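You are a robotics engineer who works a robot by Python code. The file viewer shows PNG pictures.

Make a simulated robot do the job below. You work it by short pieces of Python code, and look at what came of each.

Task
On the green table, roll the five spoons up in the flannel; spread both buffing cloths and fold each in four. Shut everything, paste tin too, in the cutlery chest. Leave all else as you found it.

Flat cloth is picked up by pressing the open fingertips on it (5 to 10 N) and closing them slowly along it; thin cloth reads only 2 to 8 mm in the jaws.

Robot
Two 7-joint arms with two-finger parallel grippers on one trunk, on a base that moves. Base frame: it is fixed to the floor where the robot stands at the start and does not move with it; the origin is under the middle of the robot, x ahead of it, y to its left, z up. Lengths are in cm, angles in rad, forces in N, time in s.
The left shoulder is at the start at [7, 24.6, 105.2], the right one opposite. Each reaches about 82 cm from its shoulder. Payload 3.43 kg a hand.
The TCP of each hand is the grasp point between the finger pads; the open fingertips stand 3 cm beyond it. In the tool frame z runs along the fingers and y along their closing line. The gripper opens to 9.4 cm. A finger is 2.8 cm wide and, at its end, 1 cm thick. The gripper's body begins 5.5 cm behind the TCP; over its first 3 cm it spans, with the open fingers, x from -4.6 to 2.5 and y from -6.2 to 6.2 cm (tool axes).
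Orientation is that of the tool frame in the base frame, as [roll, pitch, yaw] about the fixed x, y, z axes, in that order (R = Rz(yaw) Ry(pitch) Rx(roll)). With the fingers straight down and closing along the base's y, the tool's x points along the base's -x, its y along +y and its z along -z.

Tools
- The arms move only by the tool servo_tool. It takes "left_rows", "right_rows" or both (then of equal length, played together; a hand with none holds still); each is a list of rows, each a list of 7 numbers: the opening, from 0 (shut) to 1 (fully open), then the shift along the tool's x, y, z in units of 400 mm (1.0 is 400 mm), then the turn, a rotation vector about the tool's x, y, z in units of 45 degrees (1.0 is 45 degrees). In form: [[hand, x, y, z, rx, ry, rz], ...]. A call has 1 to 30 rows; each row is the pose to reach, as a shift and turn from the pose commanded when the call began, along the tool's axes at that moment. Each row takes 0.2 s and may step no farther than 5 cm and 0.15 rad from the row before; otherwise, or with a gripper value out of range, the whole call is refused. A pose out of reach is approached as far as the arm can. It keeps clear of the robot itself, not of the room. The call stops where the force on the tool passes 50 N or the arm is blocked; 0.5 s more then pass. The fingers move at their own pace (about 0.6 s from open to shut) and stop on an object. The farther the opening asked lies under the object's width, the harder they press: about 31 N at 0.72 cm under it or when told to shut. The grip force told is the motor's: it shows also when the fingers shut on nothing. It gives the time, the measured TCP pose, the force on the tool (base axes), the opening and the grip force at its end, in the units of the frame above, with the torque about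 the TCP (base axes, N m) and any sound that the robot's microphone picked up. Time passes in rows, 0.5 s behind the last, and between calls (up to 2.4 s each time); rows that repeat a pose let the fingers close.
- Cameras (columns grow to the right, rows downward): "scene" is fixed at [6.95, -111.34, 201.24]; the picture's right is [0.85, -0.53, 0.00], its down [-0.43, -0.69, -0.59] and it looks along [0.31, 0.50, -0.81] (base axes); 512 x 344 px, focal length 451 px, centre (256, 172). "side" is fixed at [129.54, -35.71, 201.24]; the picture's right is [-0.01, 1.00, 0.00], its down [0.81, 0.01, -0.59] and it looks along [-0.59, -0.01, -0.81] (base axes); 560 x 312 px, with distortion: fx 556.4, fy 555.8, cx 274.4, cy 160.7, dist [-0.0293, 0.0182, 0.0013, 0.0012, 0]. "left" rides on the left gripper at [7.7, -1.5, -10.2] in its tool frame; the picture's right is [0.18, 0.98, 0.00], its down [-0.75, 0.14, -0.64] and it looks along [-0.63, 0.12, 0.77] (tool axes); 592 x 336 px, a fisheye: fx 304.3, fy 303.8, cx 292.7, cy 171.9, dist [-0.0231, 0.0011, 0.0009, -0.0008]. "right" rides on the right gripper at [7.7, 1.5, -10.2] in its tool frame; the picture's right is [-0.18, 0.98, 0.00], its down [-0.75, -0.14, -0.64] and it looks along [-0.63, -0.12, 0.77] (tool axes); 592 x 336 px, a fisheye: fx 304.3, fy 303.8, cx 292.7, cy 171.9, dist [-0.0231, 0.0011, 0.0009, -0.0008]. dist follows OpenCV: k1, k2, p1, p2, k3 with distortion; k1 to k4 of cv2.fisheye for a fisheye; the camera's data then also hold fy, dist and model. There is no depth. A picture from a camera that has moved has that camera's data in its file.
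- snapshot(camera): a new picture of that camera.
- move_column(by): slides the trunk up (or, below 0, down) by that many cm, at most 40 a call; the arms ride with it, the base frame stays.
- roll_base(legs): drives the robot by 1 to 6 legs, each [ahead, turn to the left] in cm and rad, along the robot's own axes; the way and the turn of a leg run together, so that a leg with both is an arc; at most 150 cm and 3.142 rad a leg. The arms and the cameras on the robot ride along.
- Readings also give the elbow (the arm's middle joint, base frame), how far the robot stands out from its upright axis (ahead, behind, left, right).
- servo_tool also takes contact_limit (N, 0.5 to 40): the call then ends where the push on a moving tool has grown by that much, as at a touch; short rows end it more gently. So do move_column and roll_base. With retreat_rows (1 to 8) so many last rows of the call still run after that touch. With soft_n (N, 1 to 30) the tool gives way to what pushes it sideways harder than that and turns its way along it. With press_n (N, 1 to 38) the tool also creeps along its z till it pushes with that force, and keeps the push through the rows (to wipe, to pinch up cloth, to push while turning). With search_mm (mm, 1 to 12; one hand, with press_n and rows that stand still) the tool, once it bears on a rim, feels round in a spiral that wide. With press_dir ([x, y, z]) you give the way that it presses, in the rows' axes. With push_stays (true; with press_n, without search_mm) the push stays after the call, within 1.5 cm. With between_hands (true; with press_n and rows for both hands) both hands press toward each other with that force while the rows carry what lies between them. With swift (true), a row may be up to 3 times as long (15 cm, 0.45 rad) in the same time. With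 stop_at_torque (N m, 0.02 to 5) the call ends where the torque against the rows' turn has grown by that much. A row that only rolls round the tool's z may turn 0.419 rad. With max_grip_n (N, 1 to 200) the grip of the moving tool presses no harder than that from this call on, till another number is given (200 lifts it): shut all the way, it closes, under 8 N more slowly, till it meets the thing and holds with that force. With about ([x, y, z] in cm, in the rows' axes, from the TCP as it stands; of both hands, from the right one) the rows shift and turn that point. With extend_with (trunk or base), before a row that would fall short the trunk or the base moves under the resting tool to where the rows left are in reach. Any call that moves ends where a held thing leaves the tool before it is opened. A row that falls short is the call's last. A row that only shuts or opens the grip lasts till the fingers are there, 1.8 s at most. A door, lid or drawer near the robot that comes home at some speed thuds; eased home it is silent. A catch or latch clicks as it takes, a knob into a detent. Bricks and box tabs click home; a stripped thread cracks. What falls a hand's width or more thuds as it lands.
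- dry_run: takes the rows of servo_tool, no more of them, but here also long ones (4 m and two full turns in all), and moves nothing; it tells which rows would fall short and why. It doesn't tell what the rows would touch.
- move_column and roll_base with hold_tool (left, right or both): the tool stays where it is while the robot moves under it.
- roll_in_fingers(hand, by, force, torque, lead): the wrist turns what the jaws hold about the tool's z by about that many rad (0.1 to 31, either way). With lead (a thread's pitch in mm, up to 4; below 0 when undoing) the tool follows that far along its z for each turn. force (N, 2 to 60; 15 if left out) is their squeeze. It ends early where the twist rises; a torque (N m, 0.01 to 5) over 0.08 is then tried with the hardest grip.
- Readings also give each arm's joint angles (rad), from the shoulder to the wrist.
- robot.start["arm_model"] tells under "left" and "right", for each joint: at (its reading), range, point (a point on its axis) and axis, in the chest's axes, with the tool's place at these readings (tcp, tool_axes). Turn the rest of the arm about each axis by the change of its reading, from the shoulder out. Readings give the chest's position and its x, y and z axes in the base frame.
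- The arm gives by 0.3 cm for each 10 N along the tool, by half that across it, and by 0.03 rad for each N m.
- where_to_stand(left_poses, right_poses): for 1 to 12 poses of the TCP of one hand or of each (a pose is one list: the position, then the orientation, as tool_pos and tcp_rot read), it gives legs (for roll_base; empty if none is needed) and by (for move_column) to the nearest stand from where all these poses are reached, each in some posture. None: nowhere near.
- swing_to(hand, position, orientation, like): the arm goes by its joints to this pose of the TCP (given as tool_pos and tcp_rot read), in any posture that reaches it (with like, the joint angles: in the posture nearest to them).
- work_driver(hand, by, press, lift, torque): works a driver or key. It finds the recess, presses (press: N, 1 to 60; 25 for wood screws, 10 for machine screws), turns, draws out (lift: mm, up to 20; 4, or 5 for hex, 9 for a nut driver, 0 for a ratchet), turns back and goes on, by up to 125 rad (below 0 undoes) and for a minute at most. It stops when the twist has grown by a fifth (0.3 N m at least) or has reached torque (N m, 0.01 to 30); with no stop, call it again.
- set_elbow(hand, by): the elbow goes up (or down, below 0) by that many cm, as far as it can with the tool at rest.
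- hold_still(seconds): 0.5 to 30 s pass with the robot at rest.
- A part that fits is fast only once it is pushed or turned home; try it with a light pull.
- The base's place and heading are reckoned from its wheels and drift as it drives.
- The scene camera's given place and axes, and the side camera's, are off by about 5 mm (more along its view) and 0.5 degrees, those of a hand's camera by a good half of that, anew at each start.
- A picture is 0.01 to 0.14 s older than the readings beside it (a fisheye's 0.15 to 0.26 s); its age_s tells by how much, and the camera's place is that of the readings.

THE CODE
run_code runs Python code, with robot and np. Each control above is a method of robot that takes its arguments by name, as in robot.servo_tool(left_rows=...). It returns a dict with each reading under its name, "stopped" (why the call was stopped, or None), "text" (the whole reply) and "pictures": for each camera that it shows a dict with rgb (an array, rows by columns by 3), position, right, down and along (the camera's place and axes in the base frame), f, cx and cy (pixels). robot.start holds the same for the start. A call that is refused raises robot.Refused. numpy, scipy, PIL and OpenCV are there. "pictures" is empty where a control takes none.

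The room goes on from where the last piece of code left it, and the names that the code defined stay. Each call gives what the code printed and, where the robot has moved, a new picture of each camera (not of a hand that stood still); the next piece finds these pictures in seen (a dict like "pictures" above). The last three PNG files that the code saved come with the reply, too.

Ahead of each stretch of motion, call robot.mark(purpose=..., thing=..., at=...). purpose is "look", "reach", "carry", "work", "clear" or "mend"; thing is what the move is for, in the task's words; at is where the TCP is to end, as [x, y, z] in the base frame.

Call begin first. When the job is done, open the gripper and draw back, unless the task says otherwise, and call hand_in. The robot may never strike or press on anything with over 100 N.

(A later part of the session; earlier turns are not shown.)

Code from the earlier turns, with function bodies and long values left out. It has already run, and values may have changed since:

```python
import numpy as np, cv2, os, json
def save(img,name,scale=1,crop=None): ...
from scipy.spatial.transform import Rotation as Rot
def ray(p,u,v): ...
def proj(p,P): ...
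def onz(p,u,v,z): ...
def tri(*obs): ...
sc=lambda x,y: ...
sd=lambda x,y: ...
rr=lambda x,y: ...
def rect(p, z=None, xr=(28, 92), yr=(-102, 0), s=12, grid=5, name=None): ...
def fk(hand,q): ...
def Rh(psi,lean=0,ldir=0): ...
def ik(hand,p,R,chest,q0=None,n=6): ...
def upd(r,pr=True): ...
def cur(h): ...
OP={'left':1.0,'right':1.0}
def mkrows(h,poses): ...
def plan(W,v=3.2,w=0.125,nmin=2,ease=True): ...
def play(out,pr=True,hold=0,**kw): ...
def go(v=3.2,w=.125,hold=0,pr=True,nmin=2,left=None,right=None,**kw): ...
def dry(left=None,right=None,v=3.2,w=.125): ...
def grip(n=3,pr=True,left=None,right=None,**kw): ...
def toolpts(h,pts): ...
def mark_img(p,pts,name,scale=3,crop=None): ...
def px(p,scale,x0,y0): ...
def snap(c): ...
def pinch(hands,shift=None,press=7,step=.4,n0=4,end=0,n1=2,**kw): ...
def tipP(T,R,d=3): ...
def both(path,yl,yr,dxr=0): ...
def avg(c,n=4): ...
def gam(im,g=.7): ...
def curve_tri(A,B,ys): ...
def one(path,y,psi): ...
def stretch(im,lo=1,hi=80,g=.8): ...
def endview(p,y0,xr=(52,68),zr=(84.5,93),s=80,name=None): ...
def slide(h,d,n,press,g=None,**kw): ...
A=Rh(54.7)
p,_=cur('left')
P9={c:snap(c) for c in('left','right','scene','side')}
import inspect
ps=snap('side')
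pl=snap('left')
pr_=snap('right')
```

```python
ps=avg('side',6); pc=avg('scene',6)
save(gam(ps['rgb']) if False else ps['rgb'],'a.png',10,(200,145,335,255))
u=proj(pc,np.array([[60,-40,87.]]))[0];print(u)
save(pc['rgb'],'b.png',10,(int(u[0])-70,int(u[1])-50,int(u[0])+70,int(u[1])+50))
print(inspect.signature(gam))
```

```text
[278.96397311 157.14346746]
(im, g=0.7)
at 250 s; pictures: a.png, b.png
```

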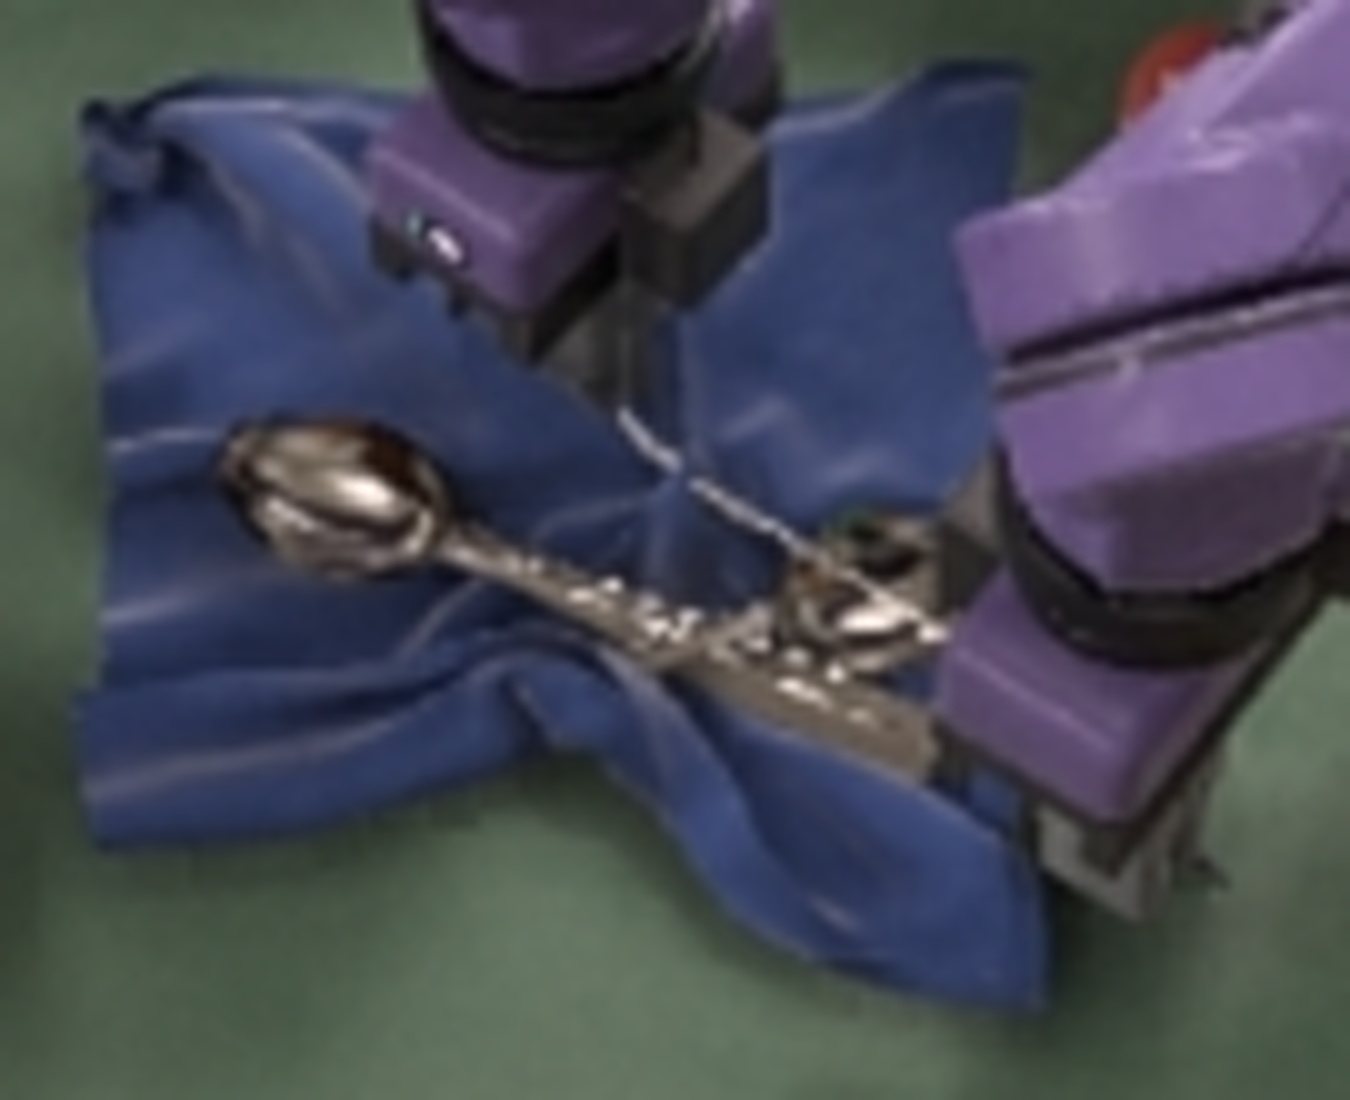

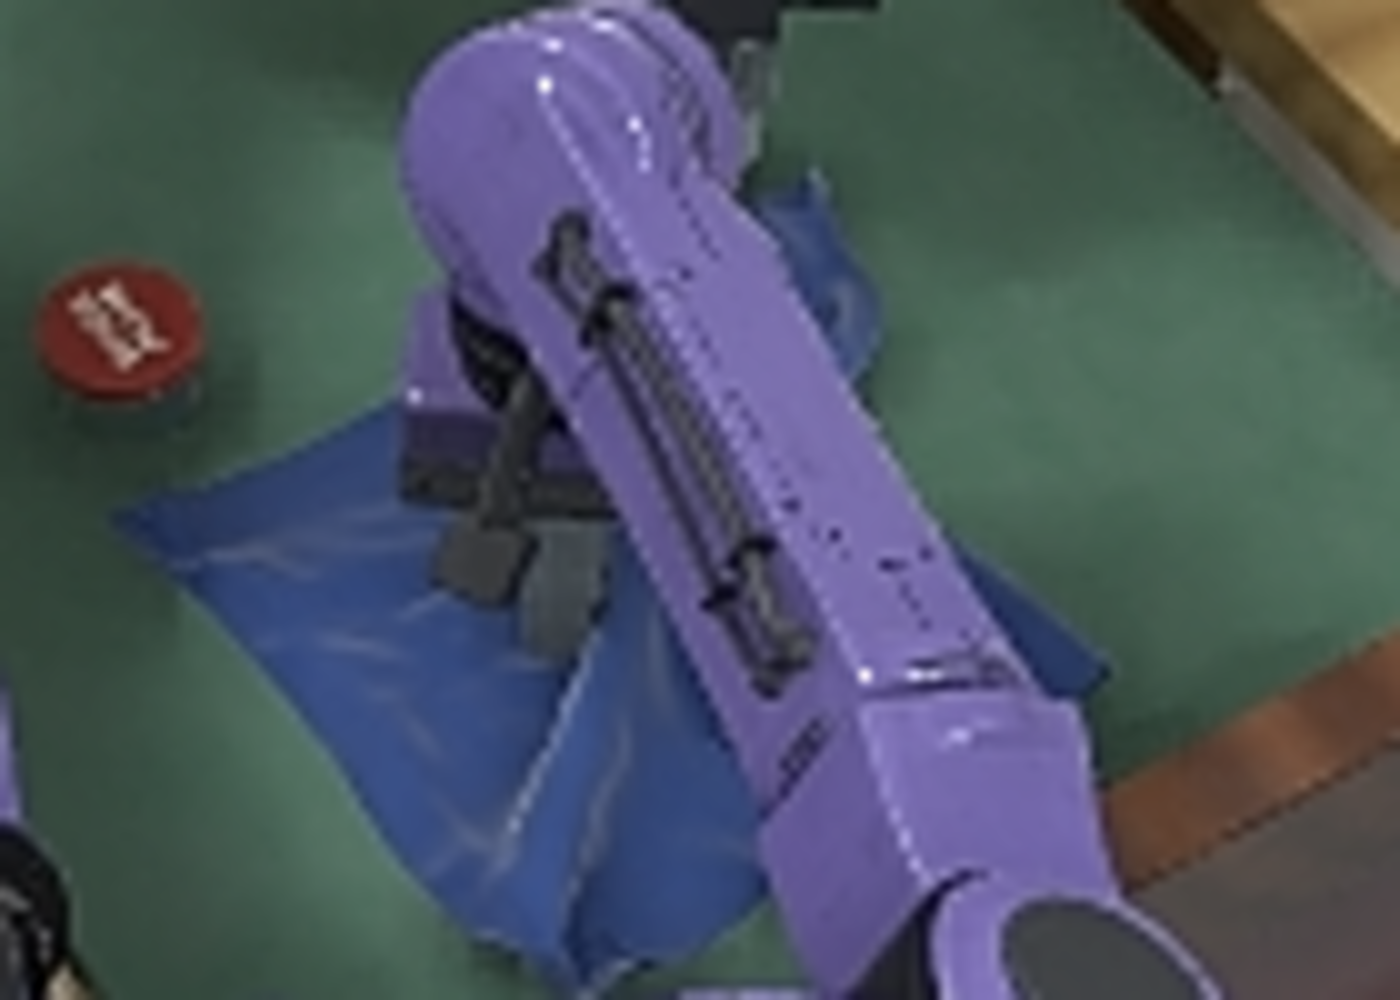

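```python
robot.mark(purpose='mend',thing='spoon caught in the flannel',at=[65.6,-20.6,92.5])
W=[([67.9,-25.2,92.0],Rh(63),0),([65.6,-20.6,92.5],Rh(75),0)]
dry(left=W)
r=go(left=W,v=.8,contact_limit=7)
ps=avg('side',4)
save(ps['rgb'],'a.png',8,(200,135,370,255))
```

```text
5 rows; every row is in reach
t 253.9 stopped: None
  left [65.62, -20.5, 92.48] [3.136, 0.005, 1.306] F [-0.7, -0.5, -0.5] w 0.37 g 17.9 q [ 1.14  0.91  1.76  1.59 -1.31 -1.71 -0.65] el [37.9, -2.2, 117.0]
  right [54.17, -40.53, 89.1] [3.14, 0.004, -2.234] F [0.3, 1.2, 8.0] w 0.0 g 24.3 q [ 1.05  0.12  1.65  1.5  -1.49 -1.87  1.06] el [45.2, -72.9, 110.5]
at 254 s; pictures: scene, left, side, a.png
```

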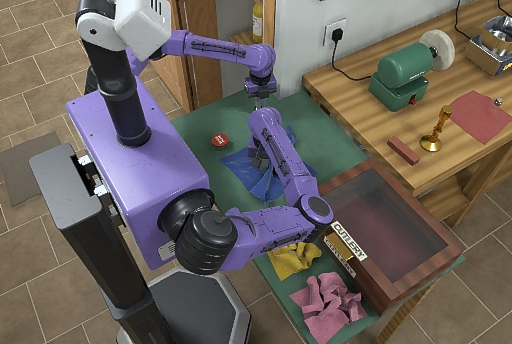

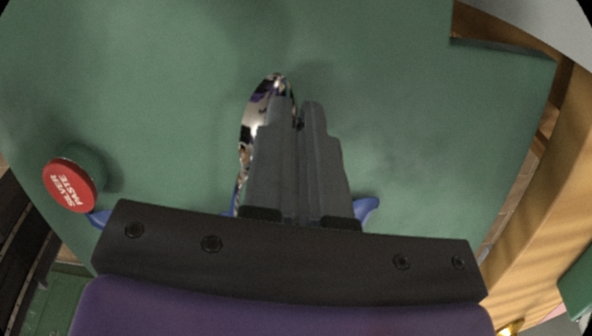

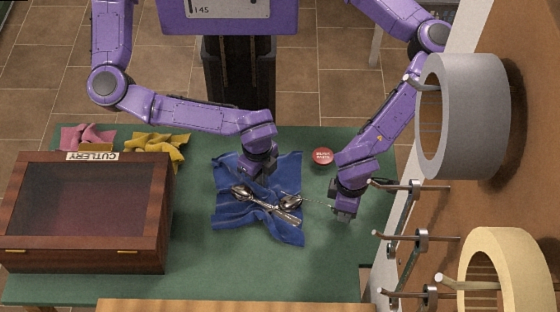

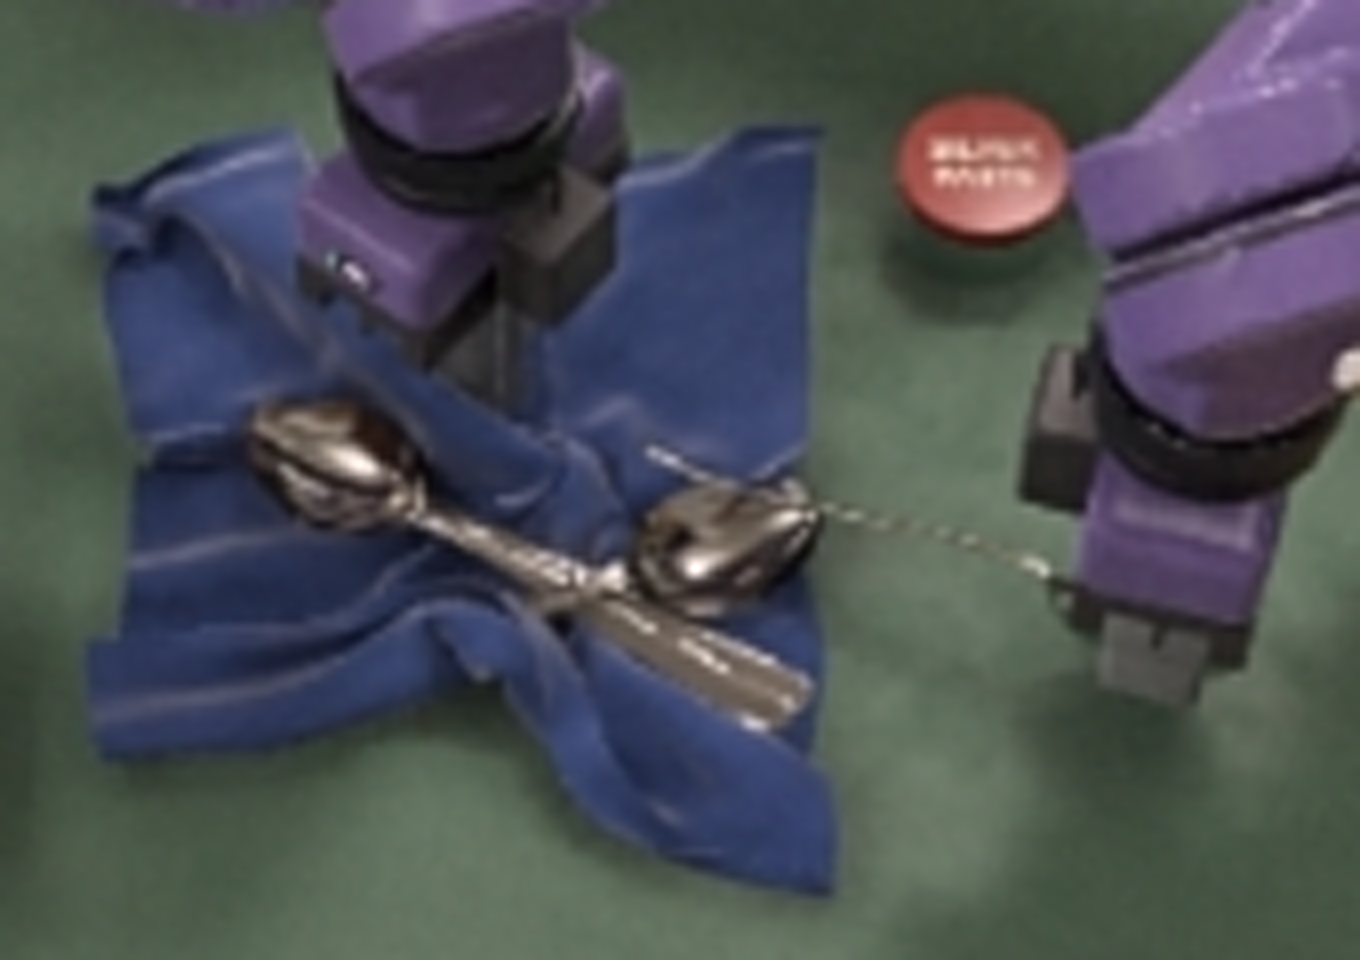

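```python
robot.mark(purpose='mend',thing='spoon, laid aside to smooth the flannel',at=[56,-12.5,89.8])
R1=Rh(135,22,45)
WL=[([61.5,-15.5,94.0],Rh(100,8,10),0),([56.3,-12.6,91.6],R1,0)]
WR=[([54.0,-42.0,96],Rh(236),0),([55.5,-49,100],Rh(245),3.0)]
dry(left=WL,right=WR)
r=go(left=WL,right=WR,v=2.5)
ps=avg('side',4)
save(ps['rgb'],'a.png',7,(200,125,400,255))
```

```text
11 rows; every row is in reach
t 256.8 stopped: None
  left [56.29, -12.62, 91.56] [-2.756, 0.0, 2.361] F [0.4, -0.8, 0.1] w 0.37 g 17.4 q [ 1.12  1.21  1.68  1.62 -0.86 -1.71  0.08] el [31.1, 2.8, 119.6]
  right [55.55, -49.05, 99.67] [3.142, 0.002, -2.004] F [0.0, 0.6, 0.5] w 3.1 g 0.0 q [ 1.2   0.4   1.78  1.82 -1.18 -2.1   0.94] el [46.0, -81.1, 115.3]
at 257 s; pictures: scene, right, left, side, a.png
```

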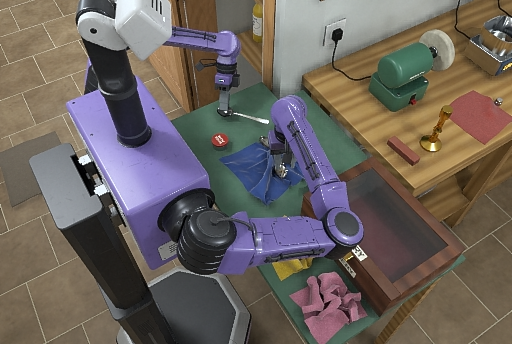

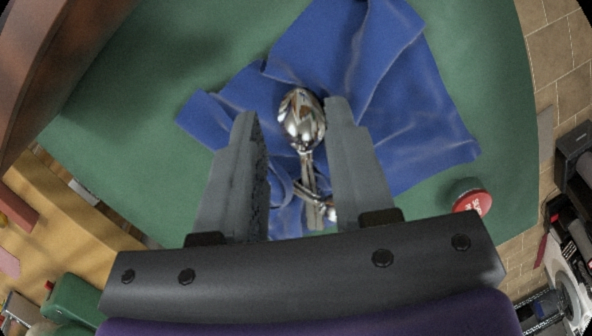

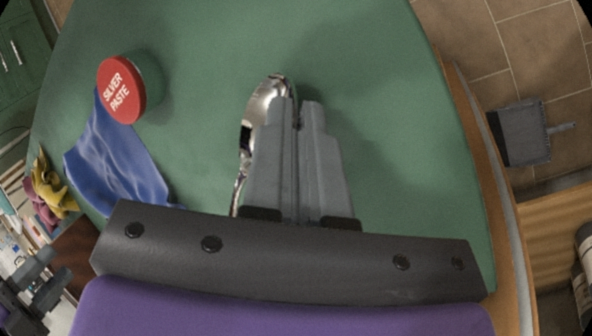

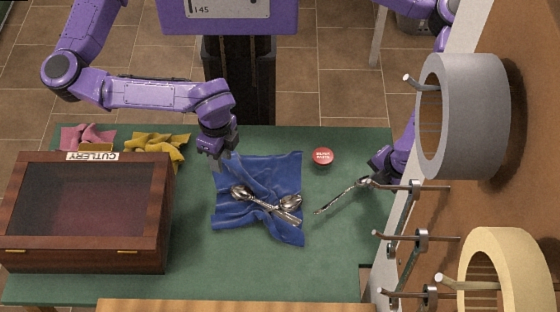

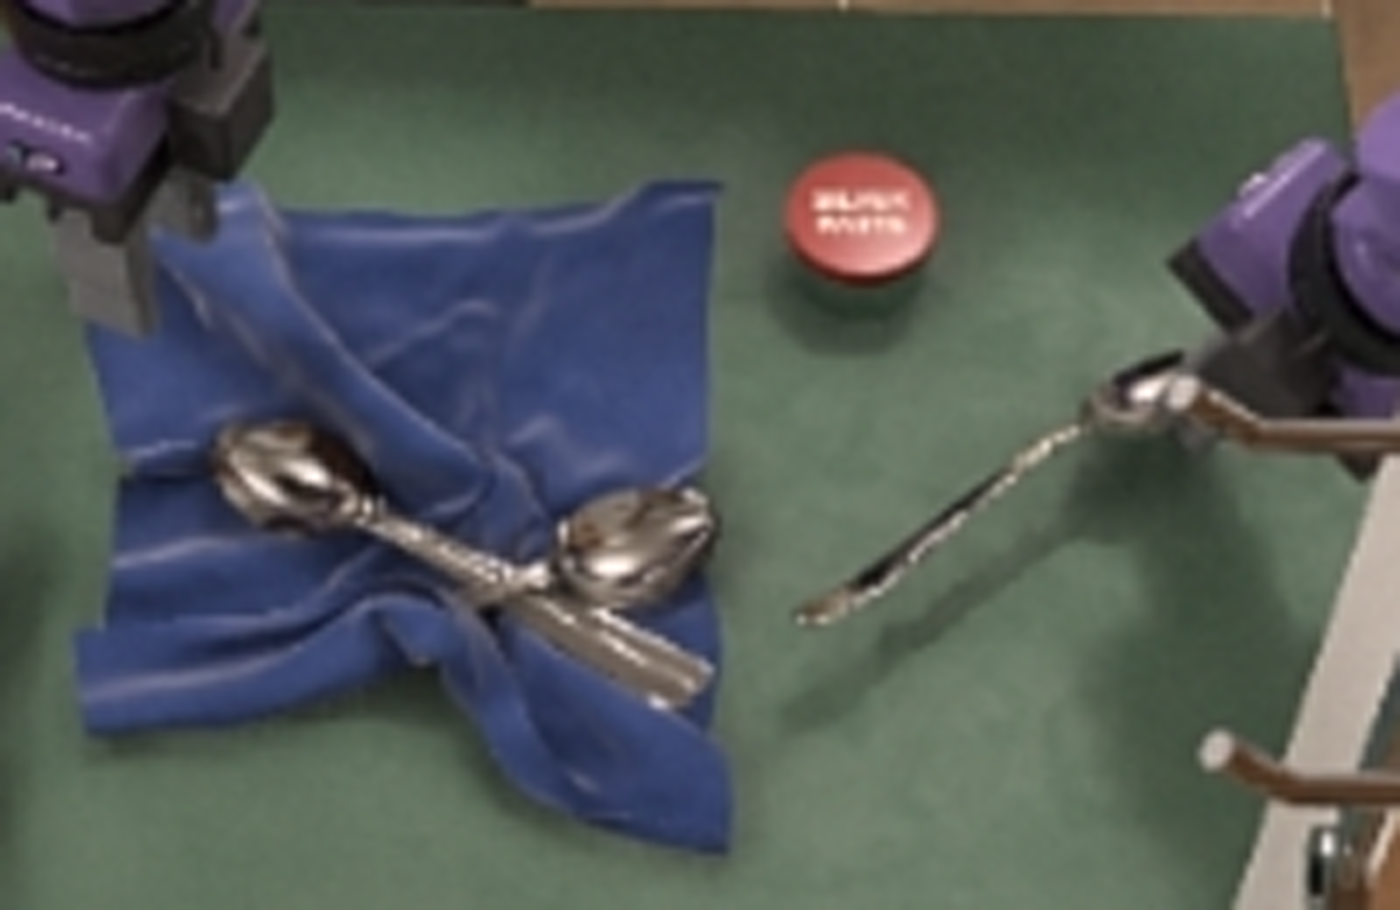

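```python
pc=avg('scene',6); pr_=avg('right',4)
save(pc['rgb'],'a.png',10,(205,90,325,215))
save(pr_['rgb'],'b.png',6,(200,60,400,250))
```

```text
at 257 s; pictures: a.png, b.png
```

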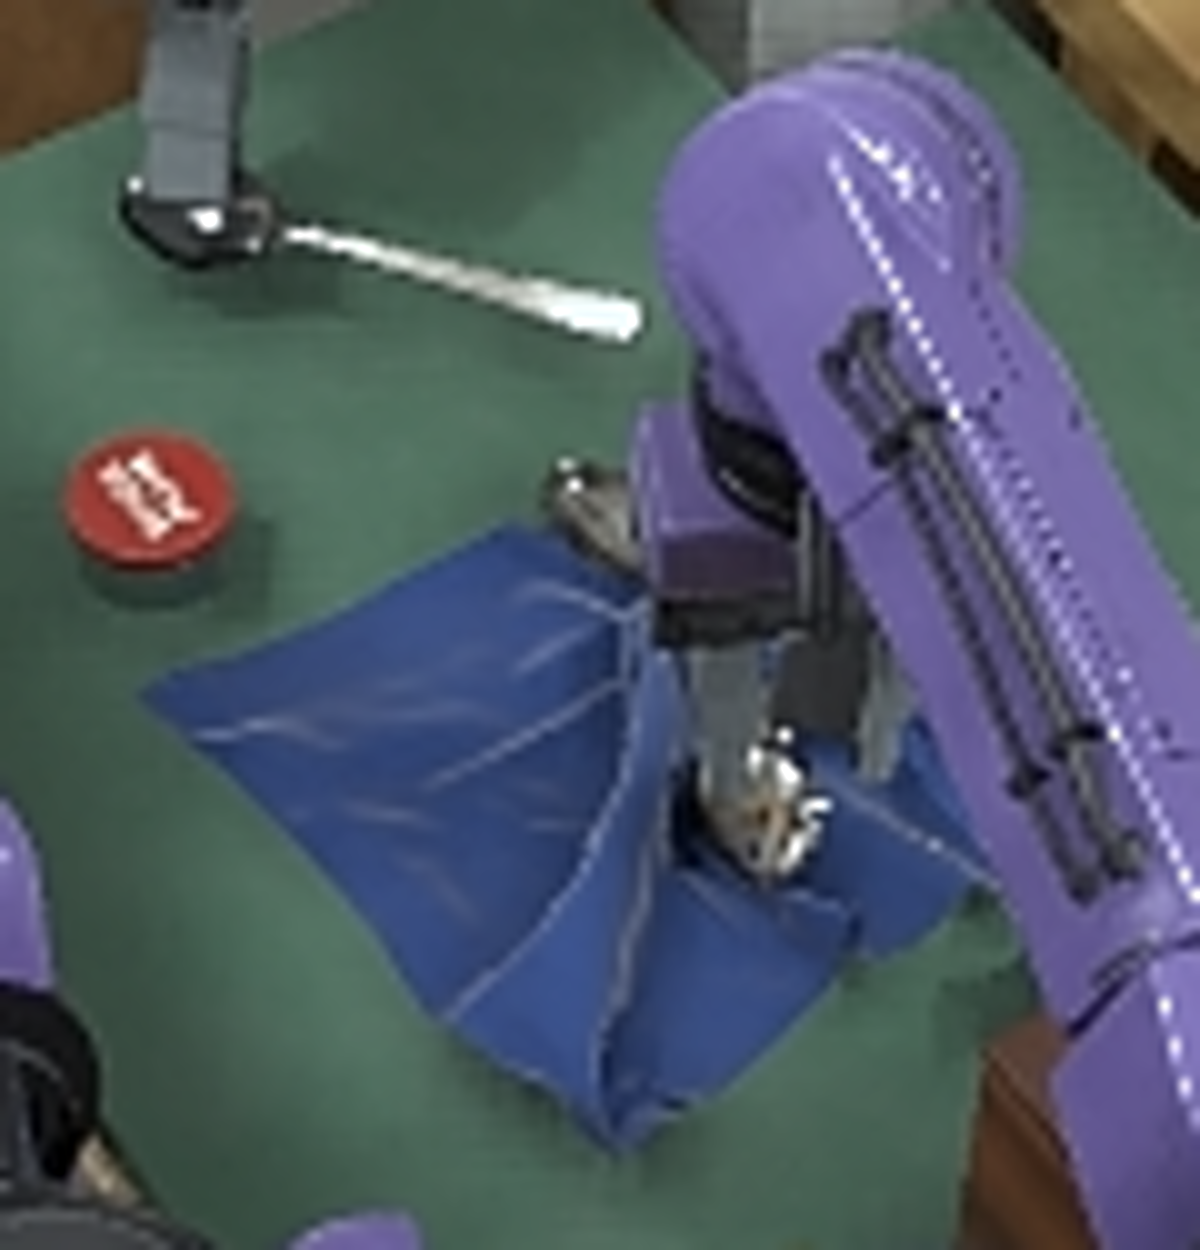

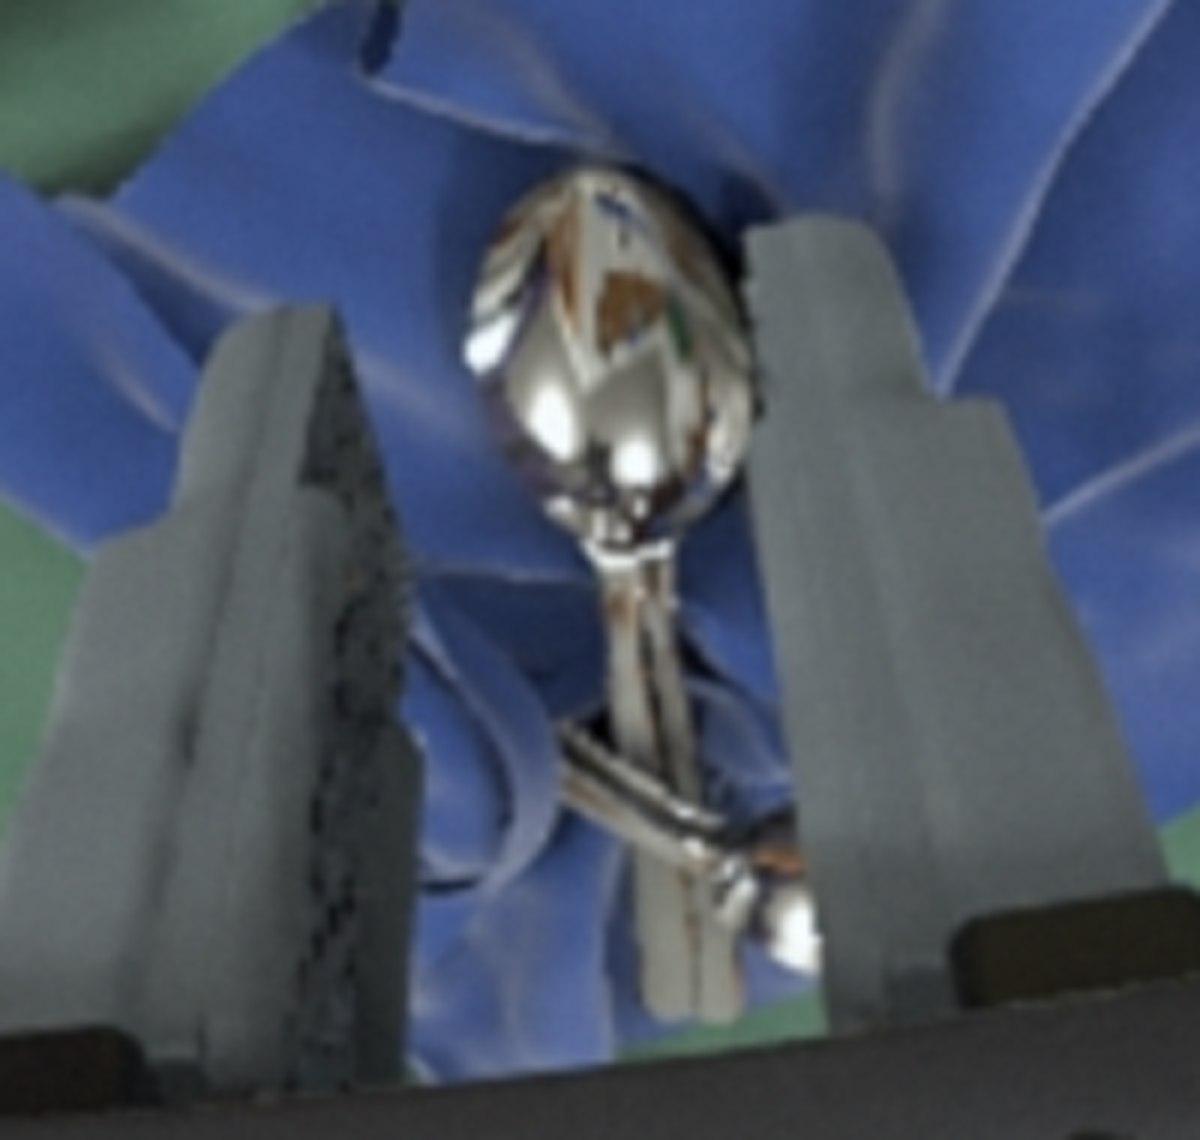

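```python
S=px(ps,7,200,125);C=px(pc,10,205,90);Rr=px(pr_,6,200,60)
print('S1 end',tri(S(798,618),C(640,318)))
print('S1 neck',tri(S(1085,422),C(280,232)))
print('S45 tip',tri(S(212,455),Rr(590,168),C(765,885)))
print('S45 neck',tri(S(362,510),Rr(630,552)))
print('S45 endA',tri(S(680,705),Rr(665,1020)))
print('S45 endB',tri(S(708,675),Rr(720,1020)))
print('S23 neck',tri(S(545,575),Rr(735,885)))
print('S23 tip',tri(S(712,500),C(560,465)))
print('S23 handle at hem',tri(S(480,600),Rr(562,770)))
print('hem top',tri(S(385,600),Rr(520,770)))
```

```text
S1 end (array([ 63.88, -27.65,  90.17]), [0.02, 0.02])
S1 neck (array([ 55.83, -17.66,  89.86]), [0.09, 0.09])
S45 tip (array([ 56.08, -47.41,  87.65]), [0.21, 0.38, 0.32])
S45 neck (array([ 59.03, -42.26,  88.79]), [0.02, 0.02])
S45 endA (array([ 65.46, -31.42,  87.12]), [0.03, 0.03])
S45 endB (array([ 64.48, -30.61,  87.17]), [0.16, 0.16])
S23 neck (array([ 61.45, -35.86,  88.97]), [0.19, 0.19])
S23 tip (array([ 58.72, -30.55,  88.96]), [0.25, 0.25])
S23 handle at hem (array([ 62.45, -38.49,  88.2 ]), [0.41, 0.41])
hem top (array([ 62.61, -40.87,  89.55]), [0.56, 0.56])
at 257 s; pictures: none, as the robot has not moved
```

```python
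def rotv(axis,deg): 
    a=np.array(axis,float);return Rot.from_rotvec(a/np.linalg.norm(a)*np.radians(deg)).as_matrix()
def az(d): return np.array([np.cos(np.radians(d)),np.sin(np.radians(d)),0])
R2=rotv([0,0,1],8)@rotv(az(308+90),6)@R1
g45=np.array([59.03,-42.26,0])+1.8*az(62.5)
WL=[([56.3,-12.6,90.05],R2,0)]
WR=[([g45[0]-.4,g45[1]-.8,95.0],Rh(242.5),2.6)]
r=go(left=WL,right=WR,v=1.8,hold=1)
save(snap('right')['rgb'],'b.png',5,(170,60,430,260))
```

```text
t 258.7 stopped: None
  left [56.33, -12.55, 90.06] [-2.772, -0.108, 2.491] F [-0.1, -0.8, 0.3] w 0.37 g 18.1 q [ 1.13  1.17  1.64  1.58 -0.88 -1.73  0.25] el [32.2, 2.2, 119.1]
  right [59.54, -41.46, 94.97] [3.138, -0.003, -2.054] F [-0.1, 0.0, 0.4] w 2.81 g 0.0 q [ 1.14  0.1   1.76  1.4  -1.35 -2.    0.83] el [46.5, -72.4, 113.2]
at 259 s; pictures: scene, right, left, side, b.png
```

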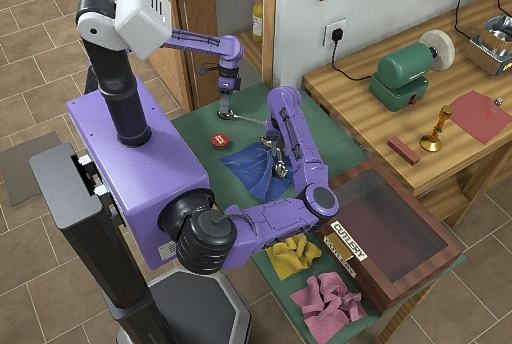

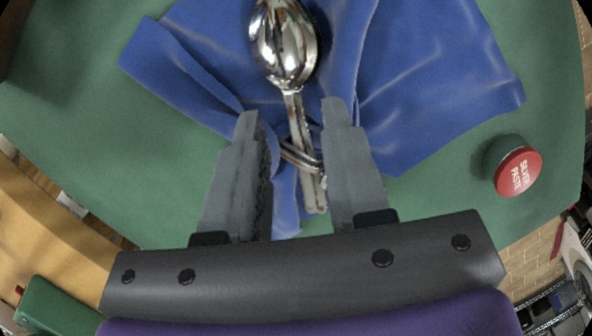

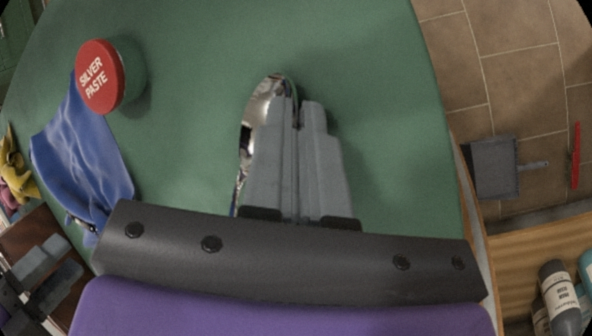

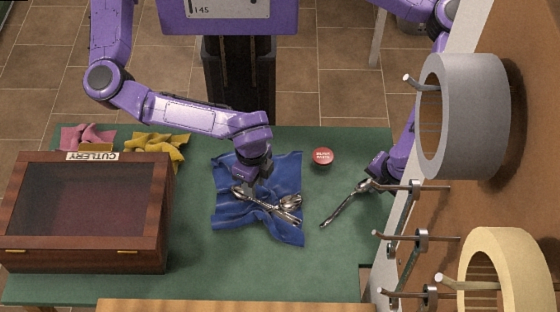

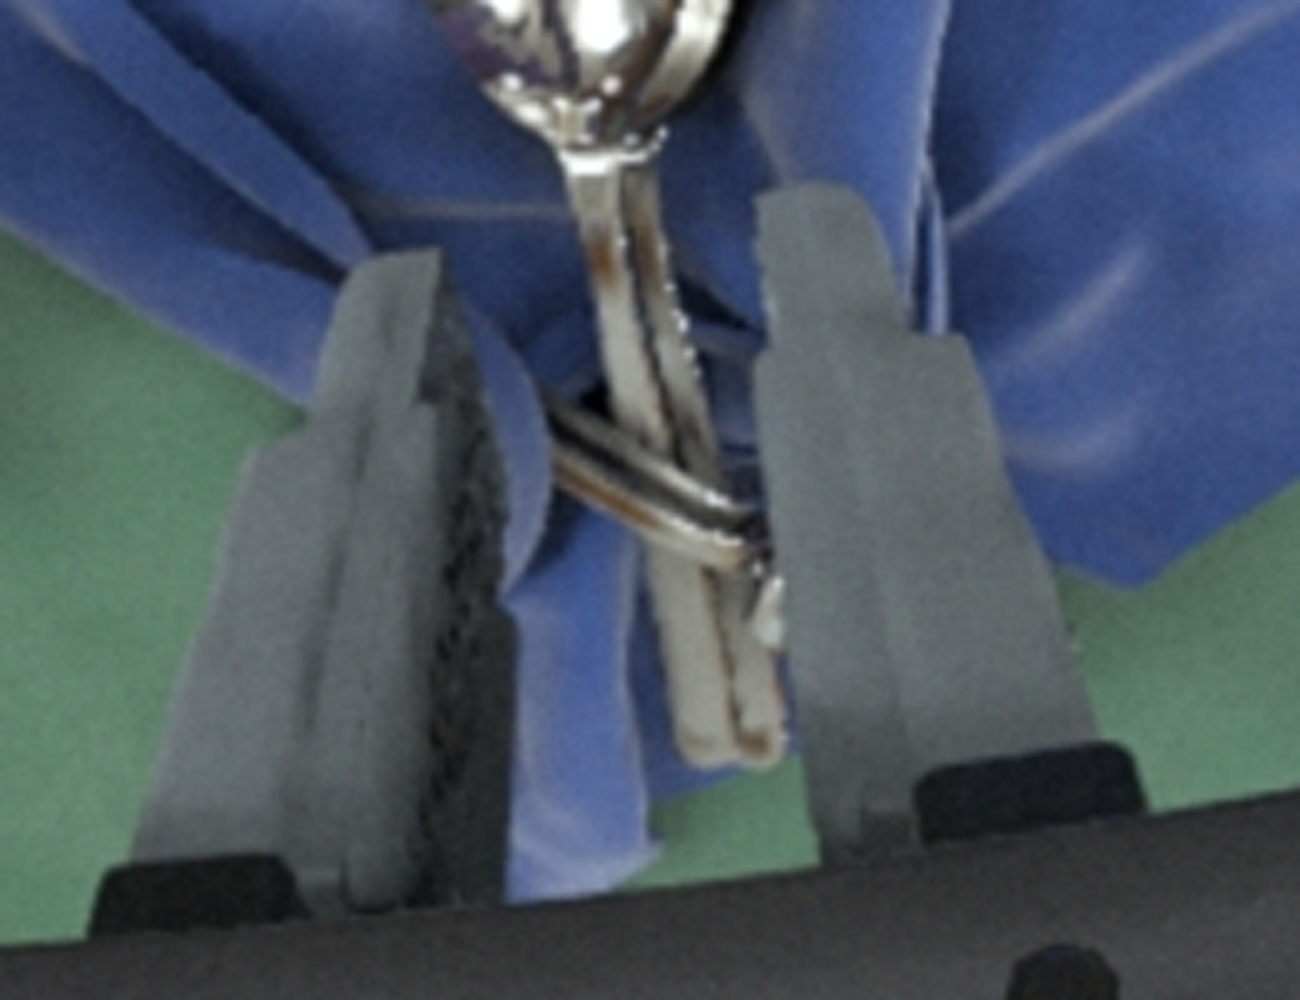

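```python
p2=avg('right',3);R2_=px(p2,5,170,60)
print('neck top',tri(R2_(590,162),Rr(615,553)), tri(R2_(590,162),Rr(615,553),S(362,510)))
print('neck low',tri(R2_(640,155),Rr(655,548)))
print('endA',tri(R2_(708,765),Rr(665,1020)),'endB',tri(R2_(760,768),Rr(720,1020)))
for z in (86.6,87.2,87.8):
    print(z,'pleat',onz(*R2_(690,290),z).round(1),onz(*R2_(750,325),z).round(1),onz(*R2_(700,345),z).round(1), '| old',onz(*Rr(690,655),z).round(1),onz(*Rr(720,680),z).round(1))
im=rect(p2,z=88.4,xr=(53,68),yr=(-48,-31),s=60,grid=1,name='a.png')
im=rect(pr_,z=88.4,xr=(53,68),yr=(-48,-31),s=60,grid=1,name='b.png')
im=rect(ps,z=88.4,xr=(53,68),yr=(-48,-31),s=60,grid=1,name='c.png')
```

```text
neck top (array([ 60.11, -41.07,  86.65]), [0.05, 0.05]) (array([ 59.27, -42.21,  89.05]), [0.31, 0.29, 0.08])
neck low (array([ 59.58, -40.68,  86.49]), [0.03, 0.03])
endA (array([ 66.68, -29.36,  85.21]), [0.01, 0.01]) endB (array([ 65.83, -28.66,  85.21]), [0.11, 0.11])
86.6 pleat [ 60.3 -38.7  86.6] [ 60.  -37.7  86.6] [ 60.7 -37.8  86.6] | old [ 60.2 -38.6  86.6] [ 60.1 -37.8  86.6]
87.2 pleat [ 60.1 -38.9  87.2] [ 59.8 -38.   87.2] [ 60.6 -38.2  87.2] | old [ 60.  -39.   87.2] [ 59.9 -38.3  87.2]
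87.8 pleat [ 60.  -39.2  87.8] [ 59.6 -38.3  87.8] [ 60.4 -38.5  87.8] | old [ 59.8 -39.5  87.8] [ 59.7 -38.7  87.8]
at 259 s; pictures: a.png, b.png, c.png
```

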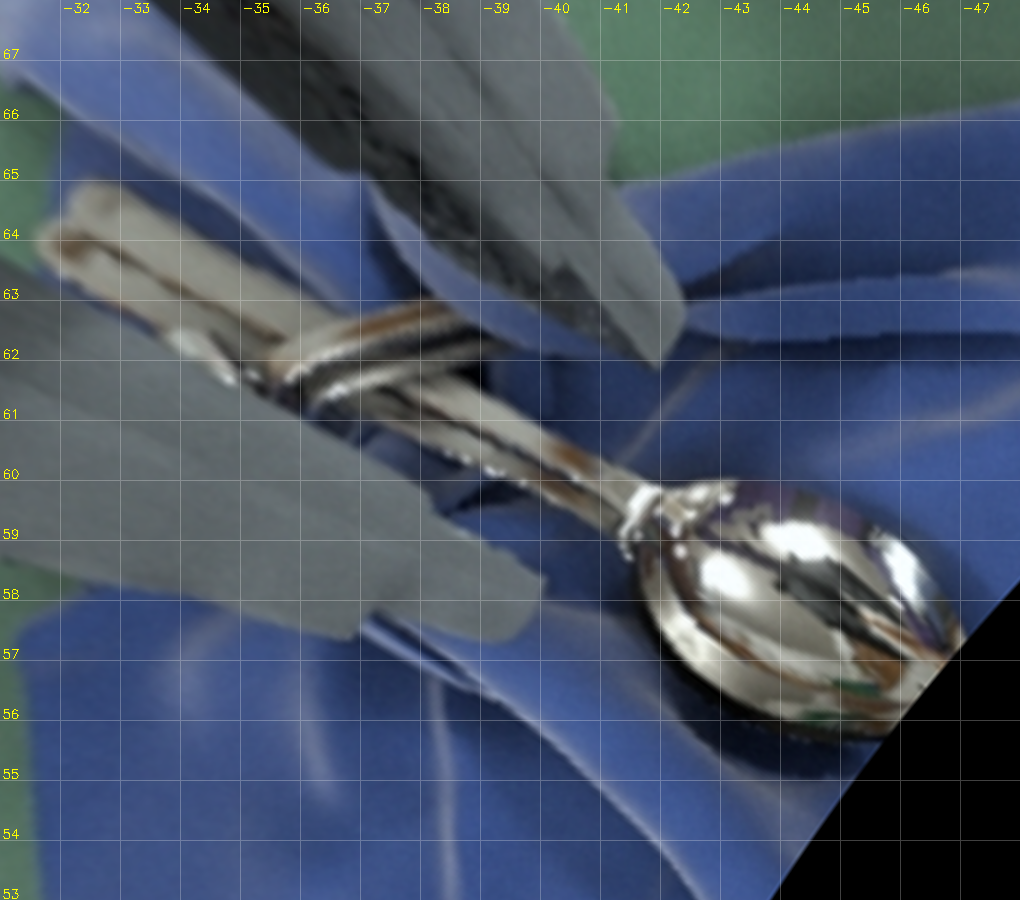

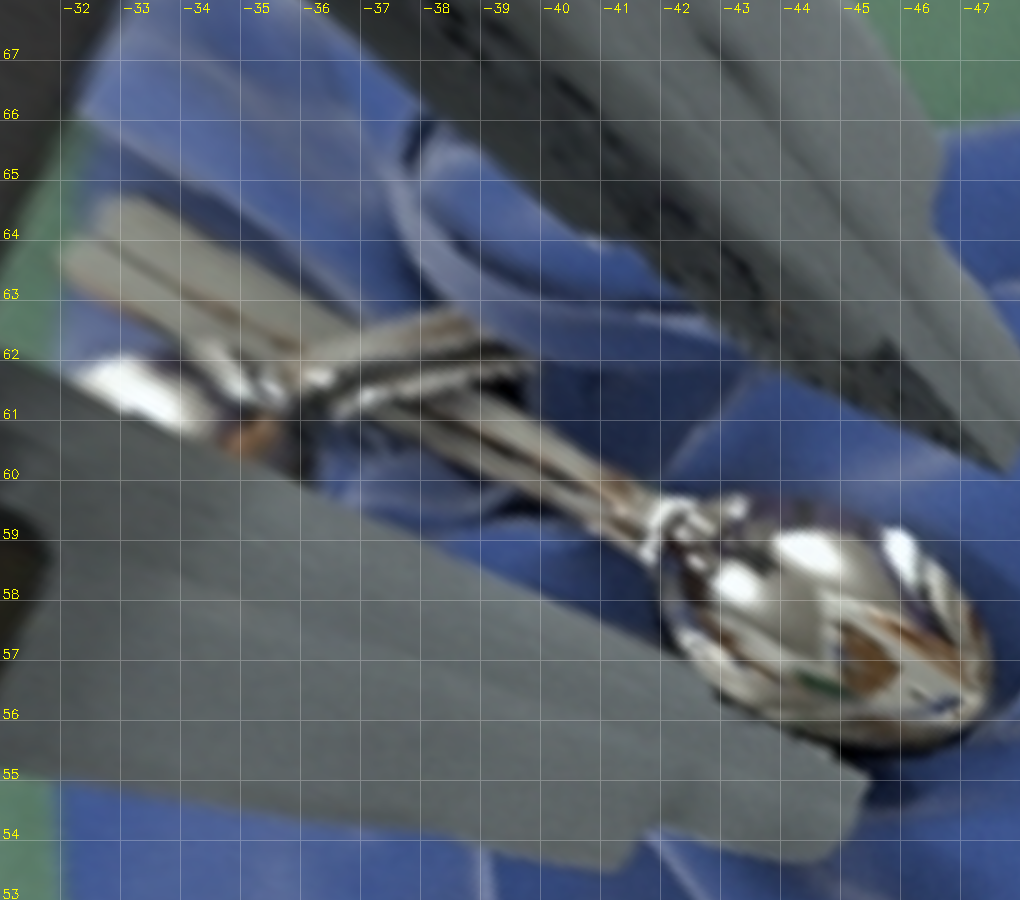

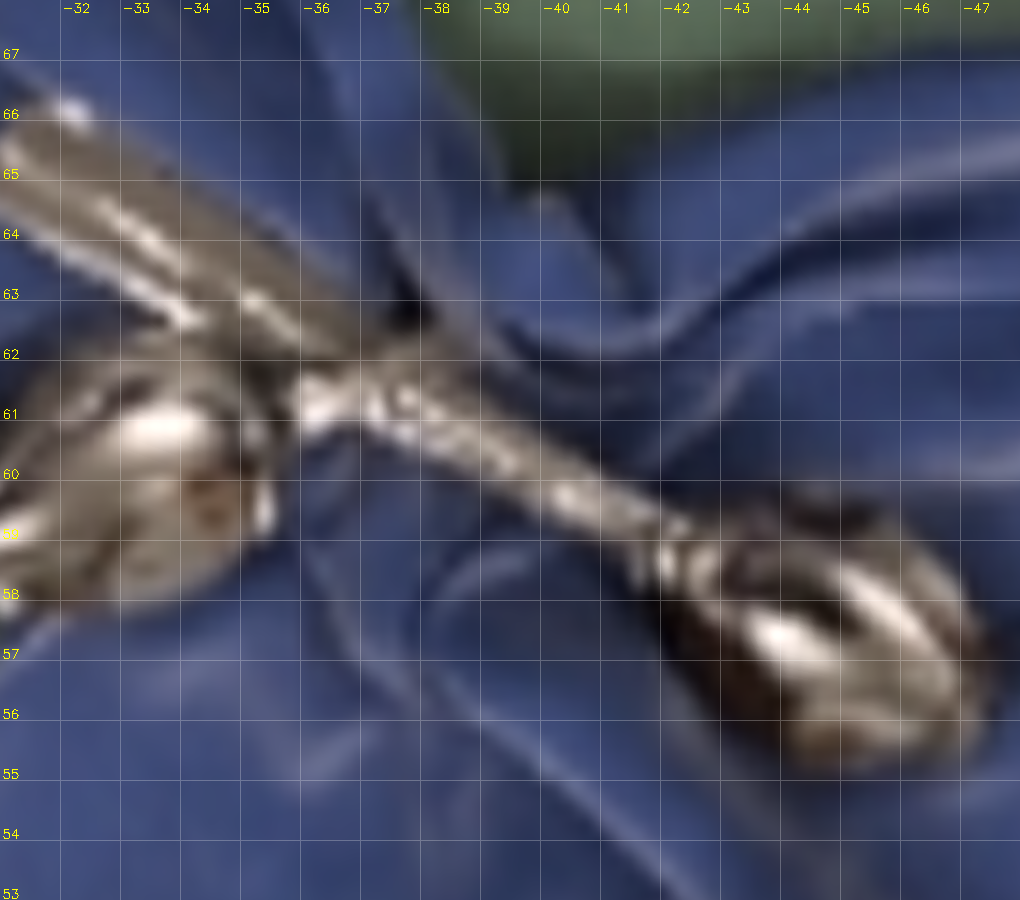

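```python
robot.mark(purpose='mend',thing='spoons, taken off the flannel',at=[59.8,-40.7,90.4])
grip(3,left=1.4,right=1.9,pr=False)
pL,RL=cur('left')
WL=[(pL-RL[:,2]*2.5,RL,1.4),(pL-RL[:,2]*4+np.array([0,0,.8]),RL,1.4)]
WR=[([59.8,-40.75,92.4],Rh(243),1.9),([59.8,-40.7,90.35],Rh(243),1.9)]
r=go(left=WL,right=WR,v=.9,contact_limit=4)
save(snap('right')['rgb'],'b.png',5,(170,0,430,220))
save(snap('side')['rgb'],'a.png',7,(200,125,400,255))
```

```text
t 262.3 stopped: None
  left [57.45, -11.68, 94.54] [-2.772, -0.108, 2.491] F [-0.7, -1.0, -0.4] w 1.38 g 0.0 q [ 1.24  1.19  1.64  1.59 -0.78 -1.85  0.31] el [32.1, 2.5, 120.6]
  right [59.82, -40.67, 90.39] [3.138, -0.005, -2.045] F [-0.2, 0.1, 0.9] w 1.91 g 0.0 q [ 1.08  0.05  1.73  1.29 -1.47 -1.89  0.72] el [45.7, -71.0, 111.5]
at 262 s; pictures: scene, right, left, side, b.png, a.png
```

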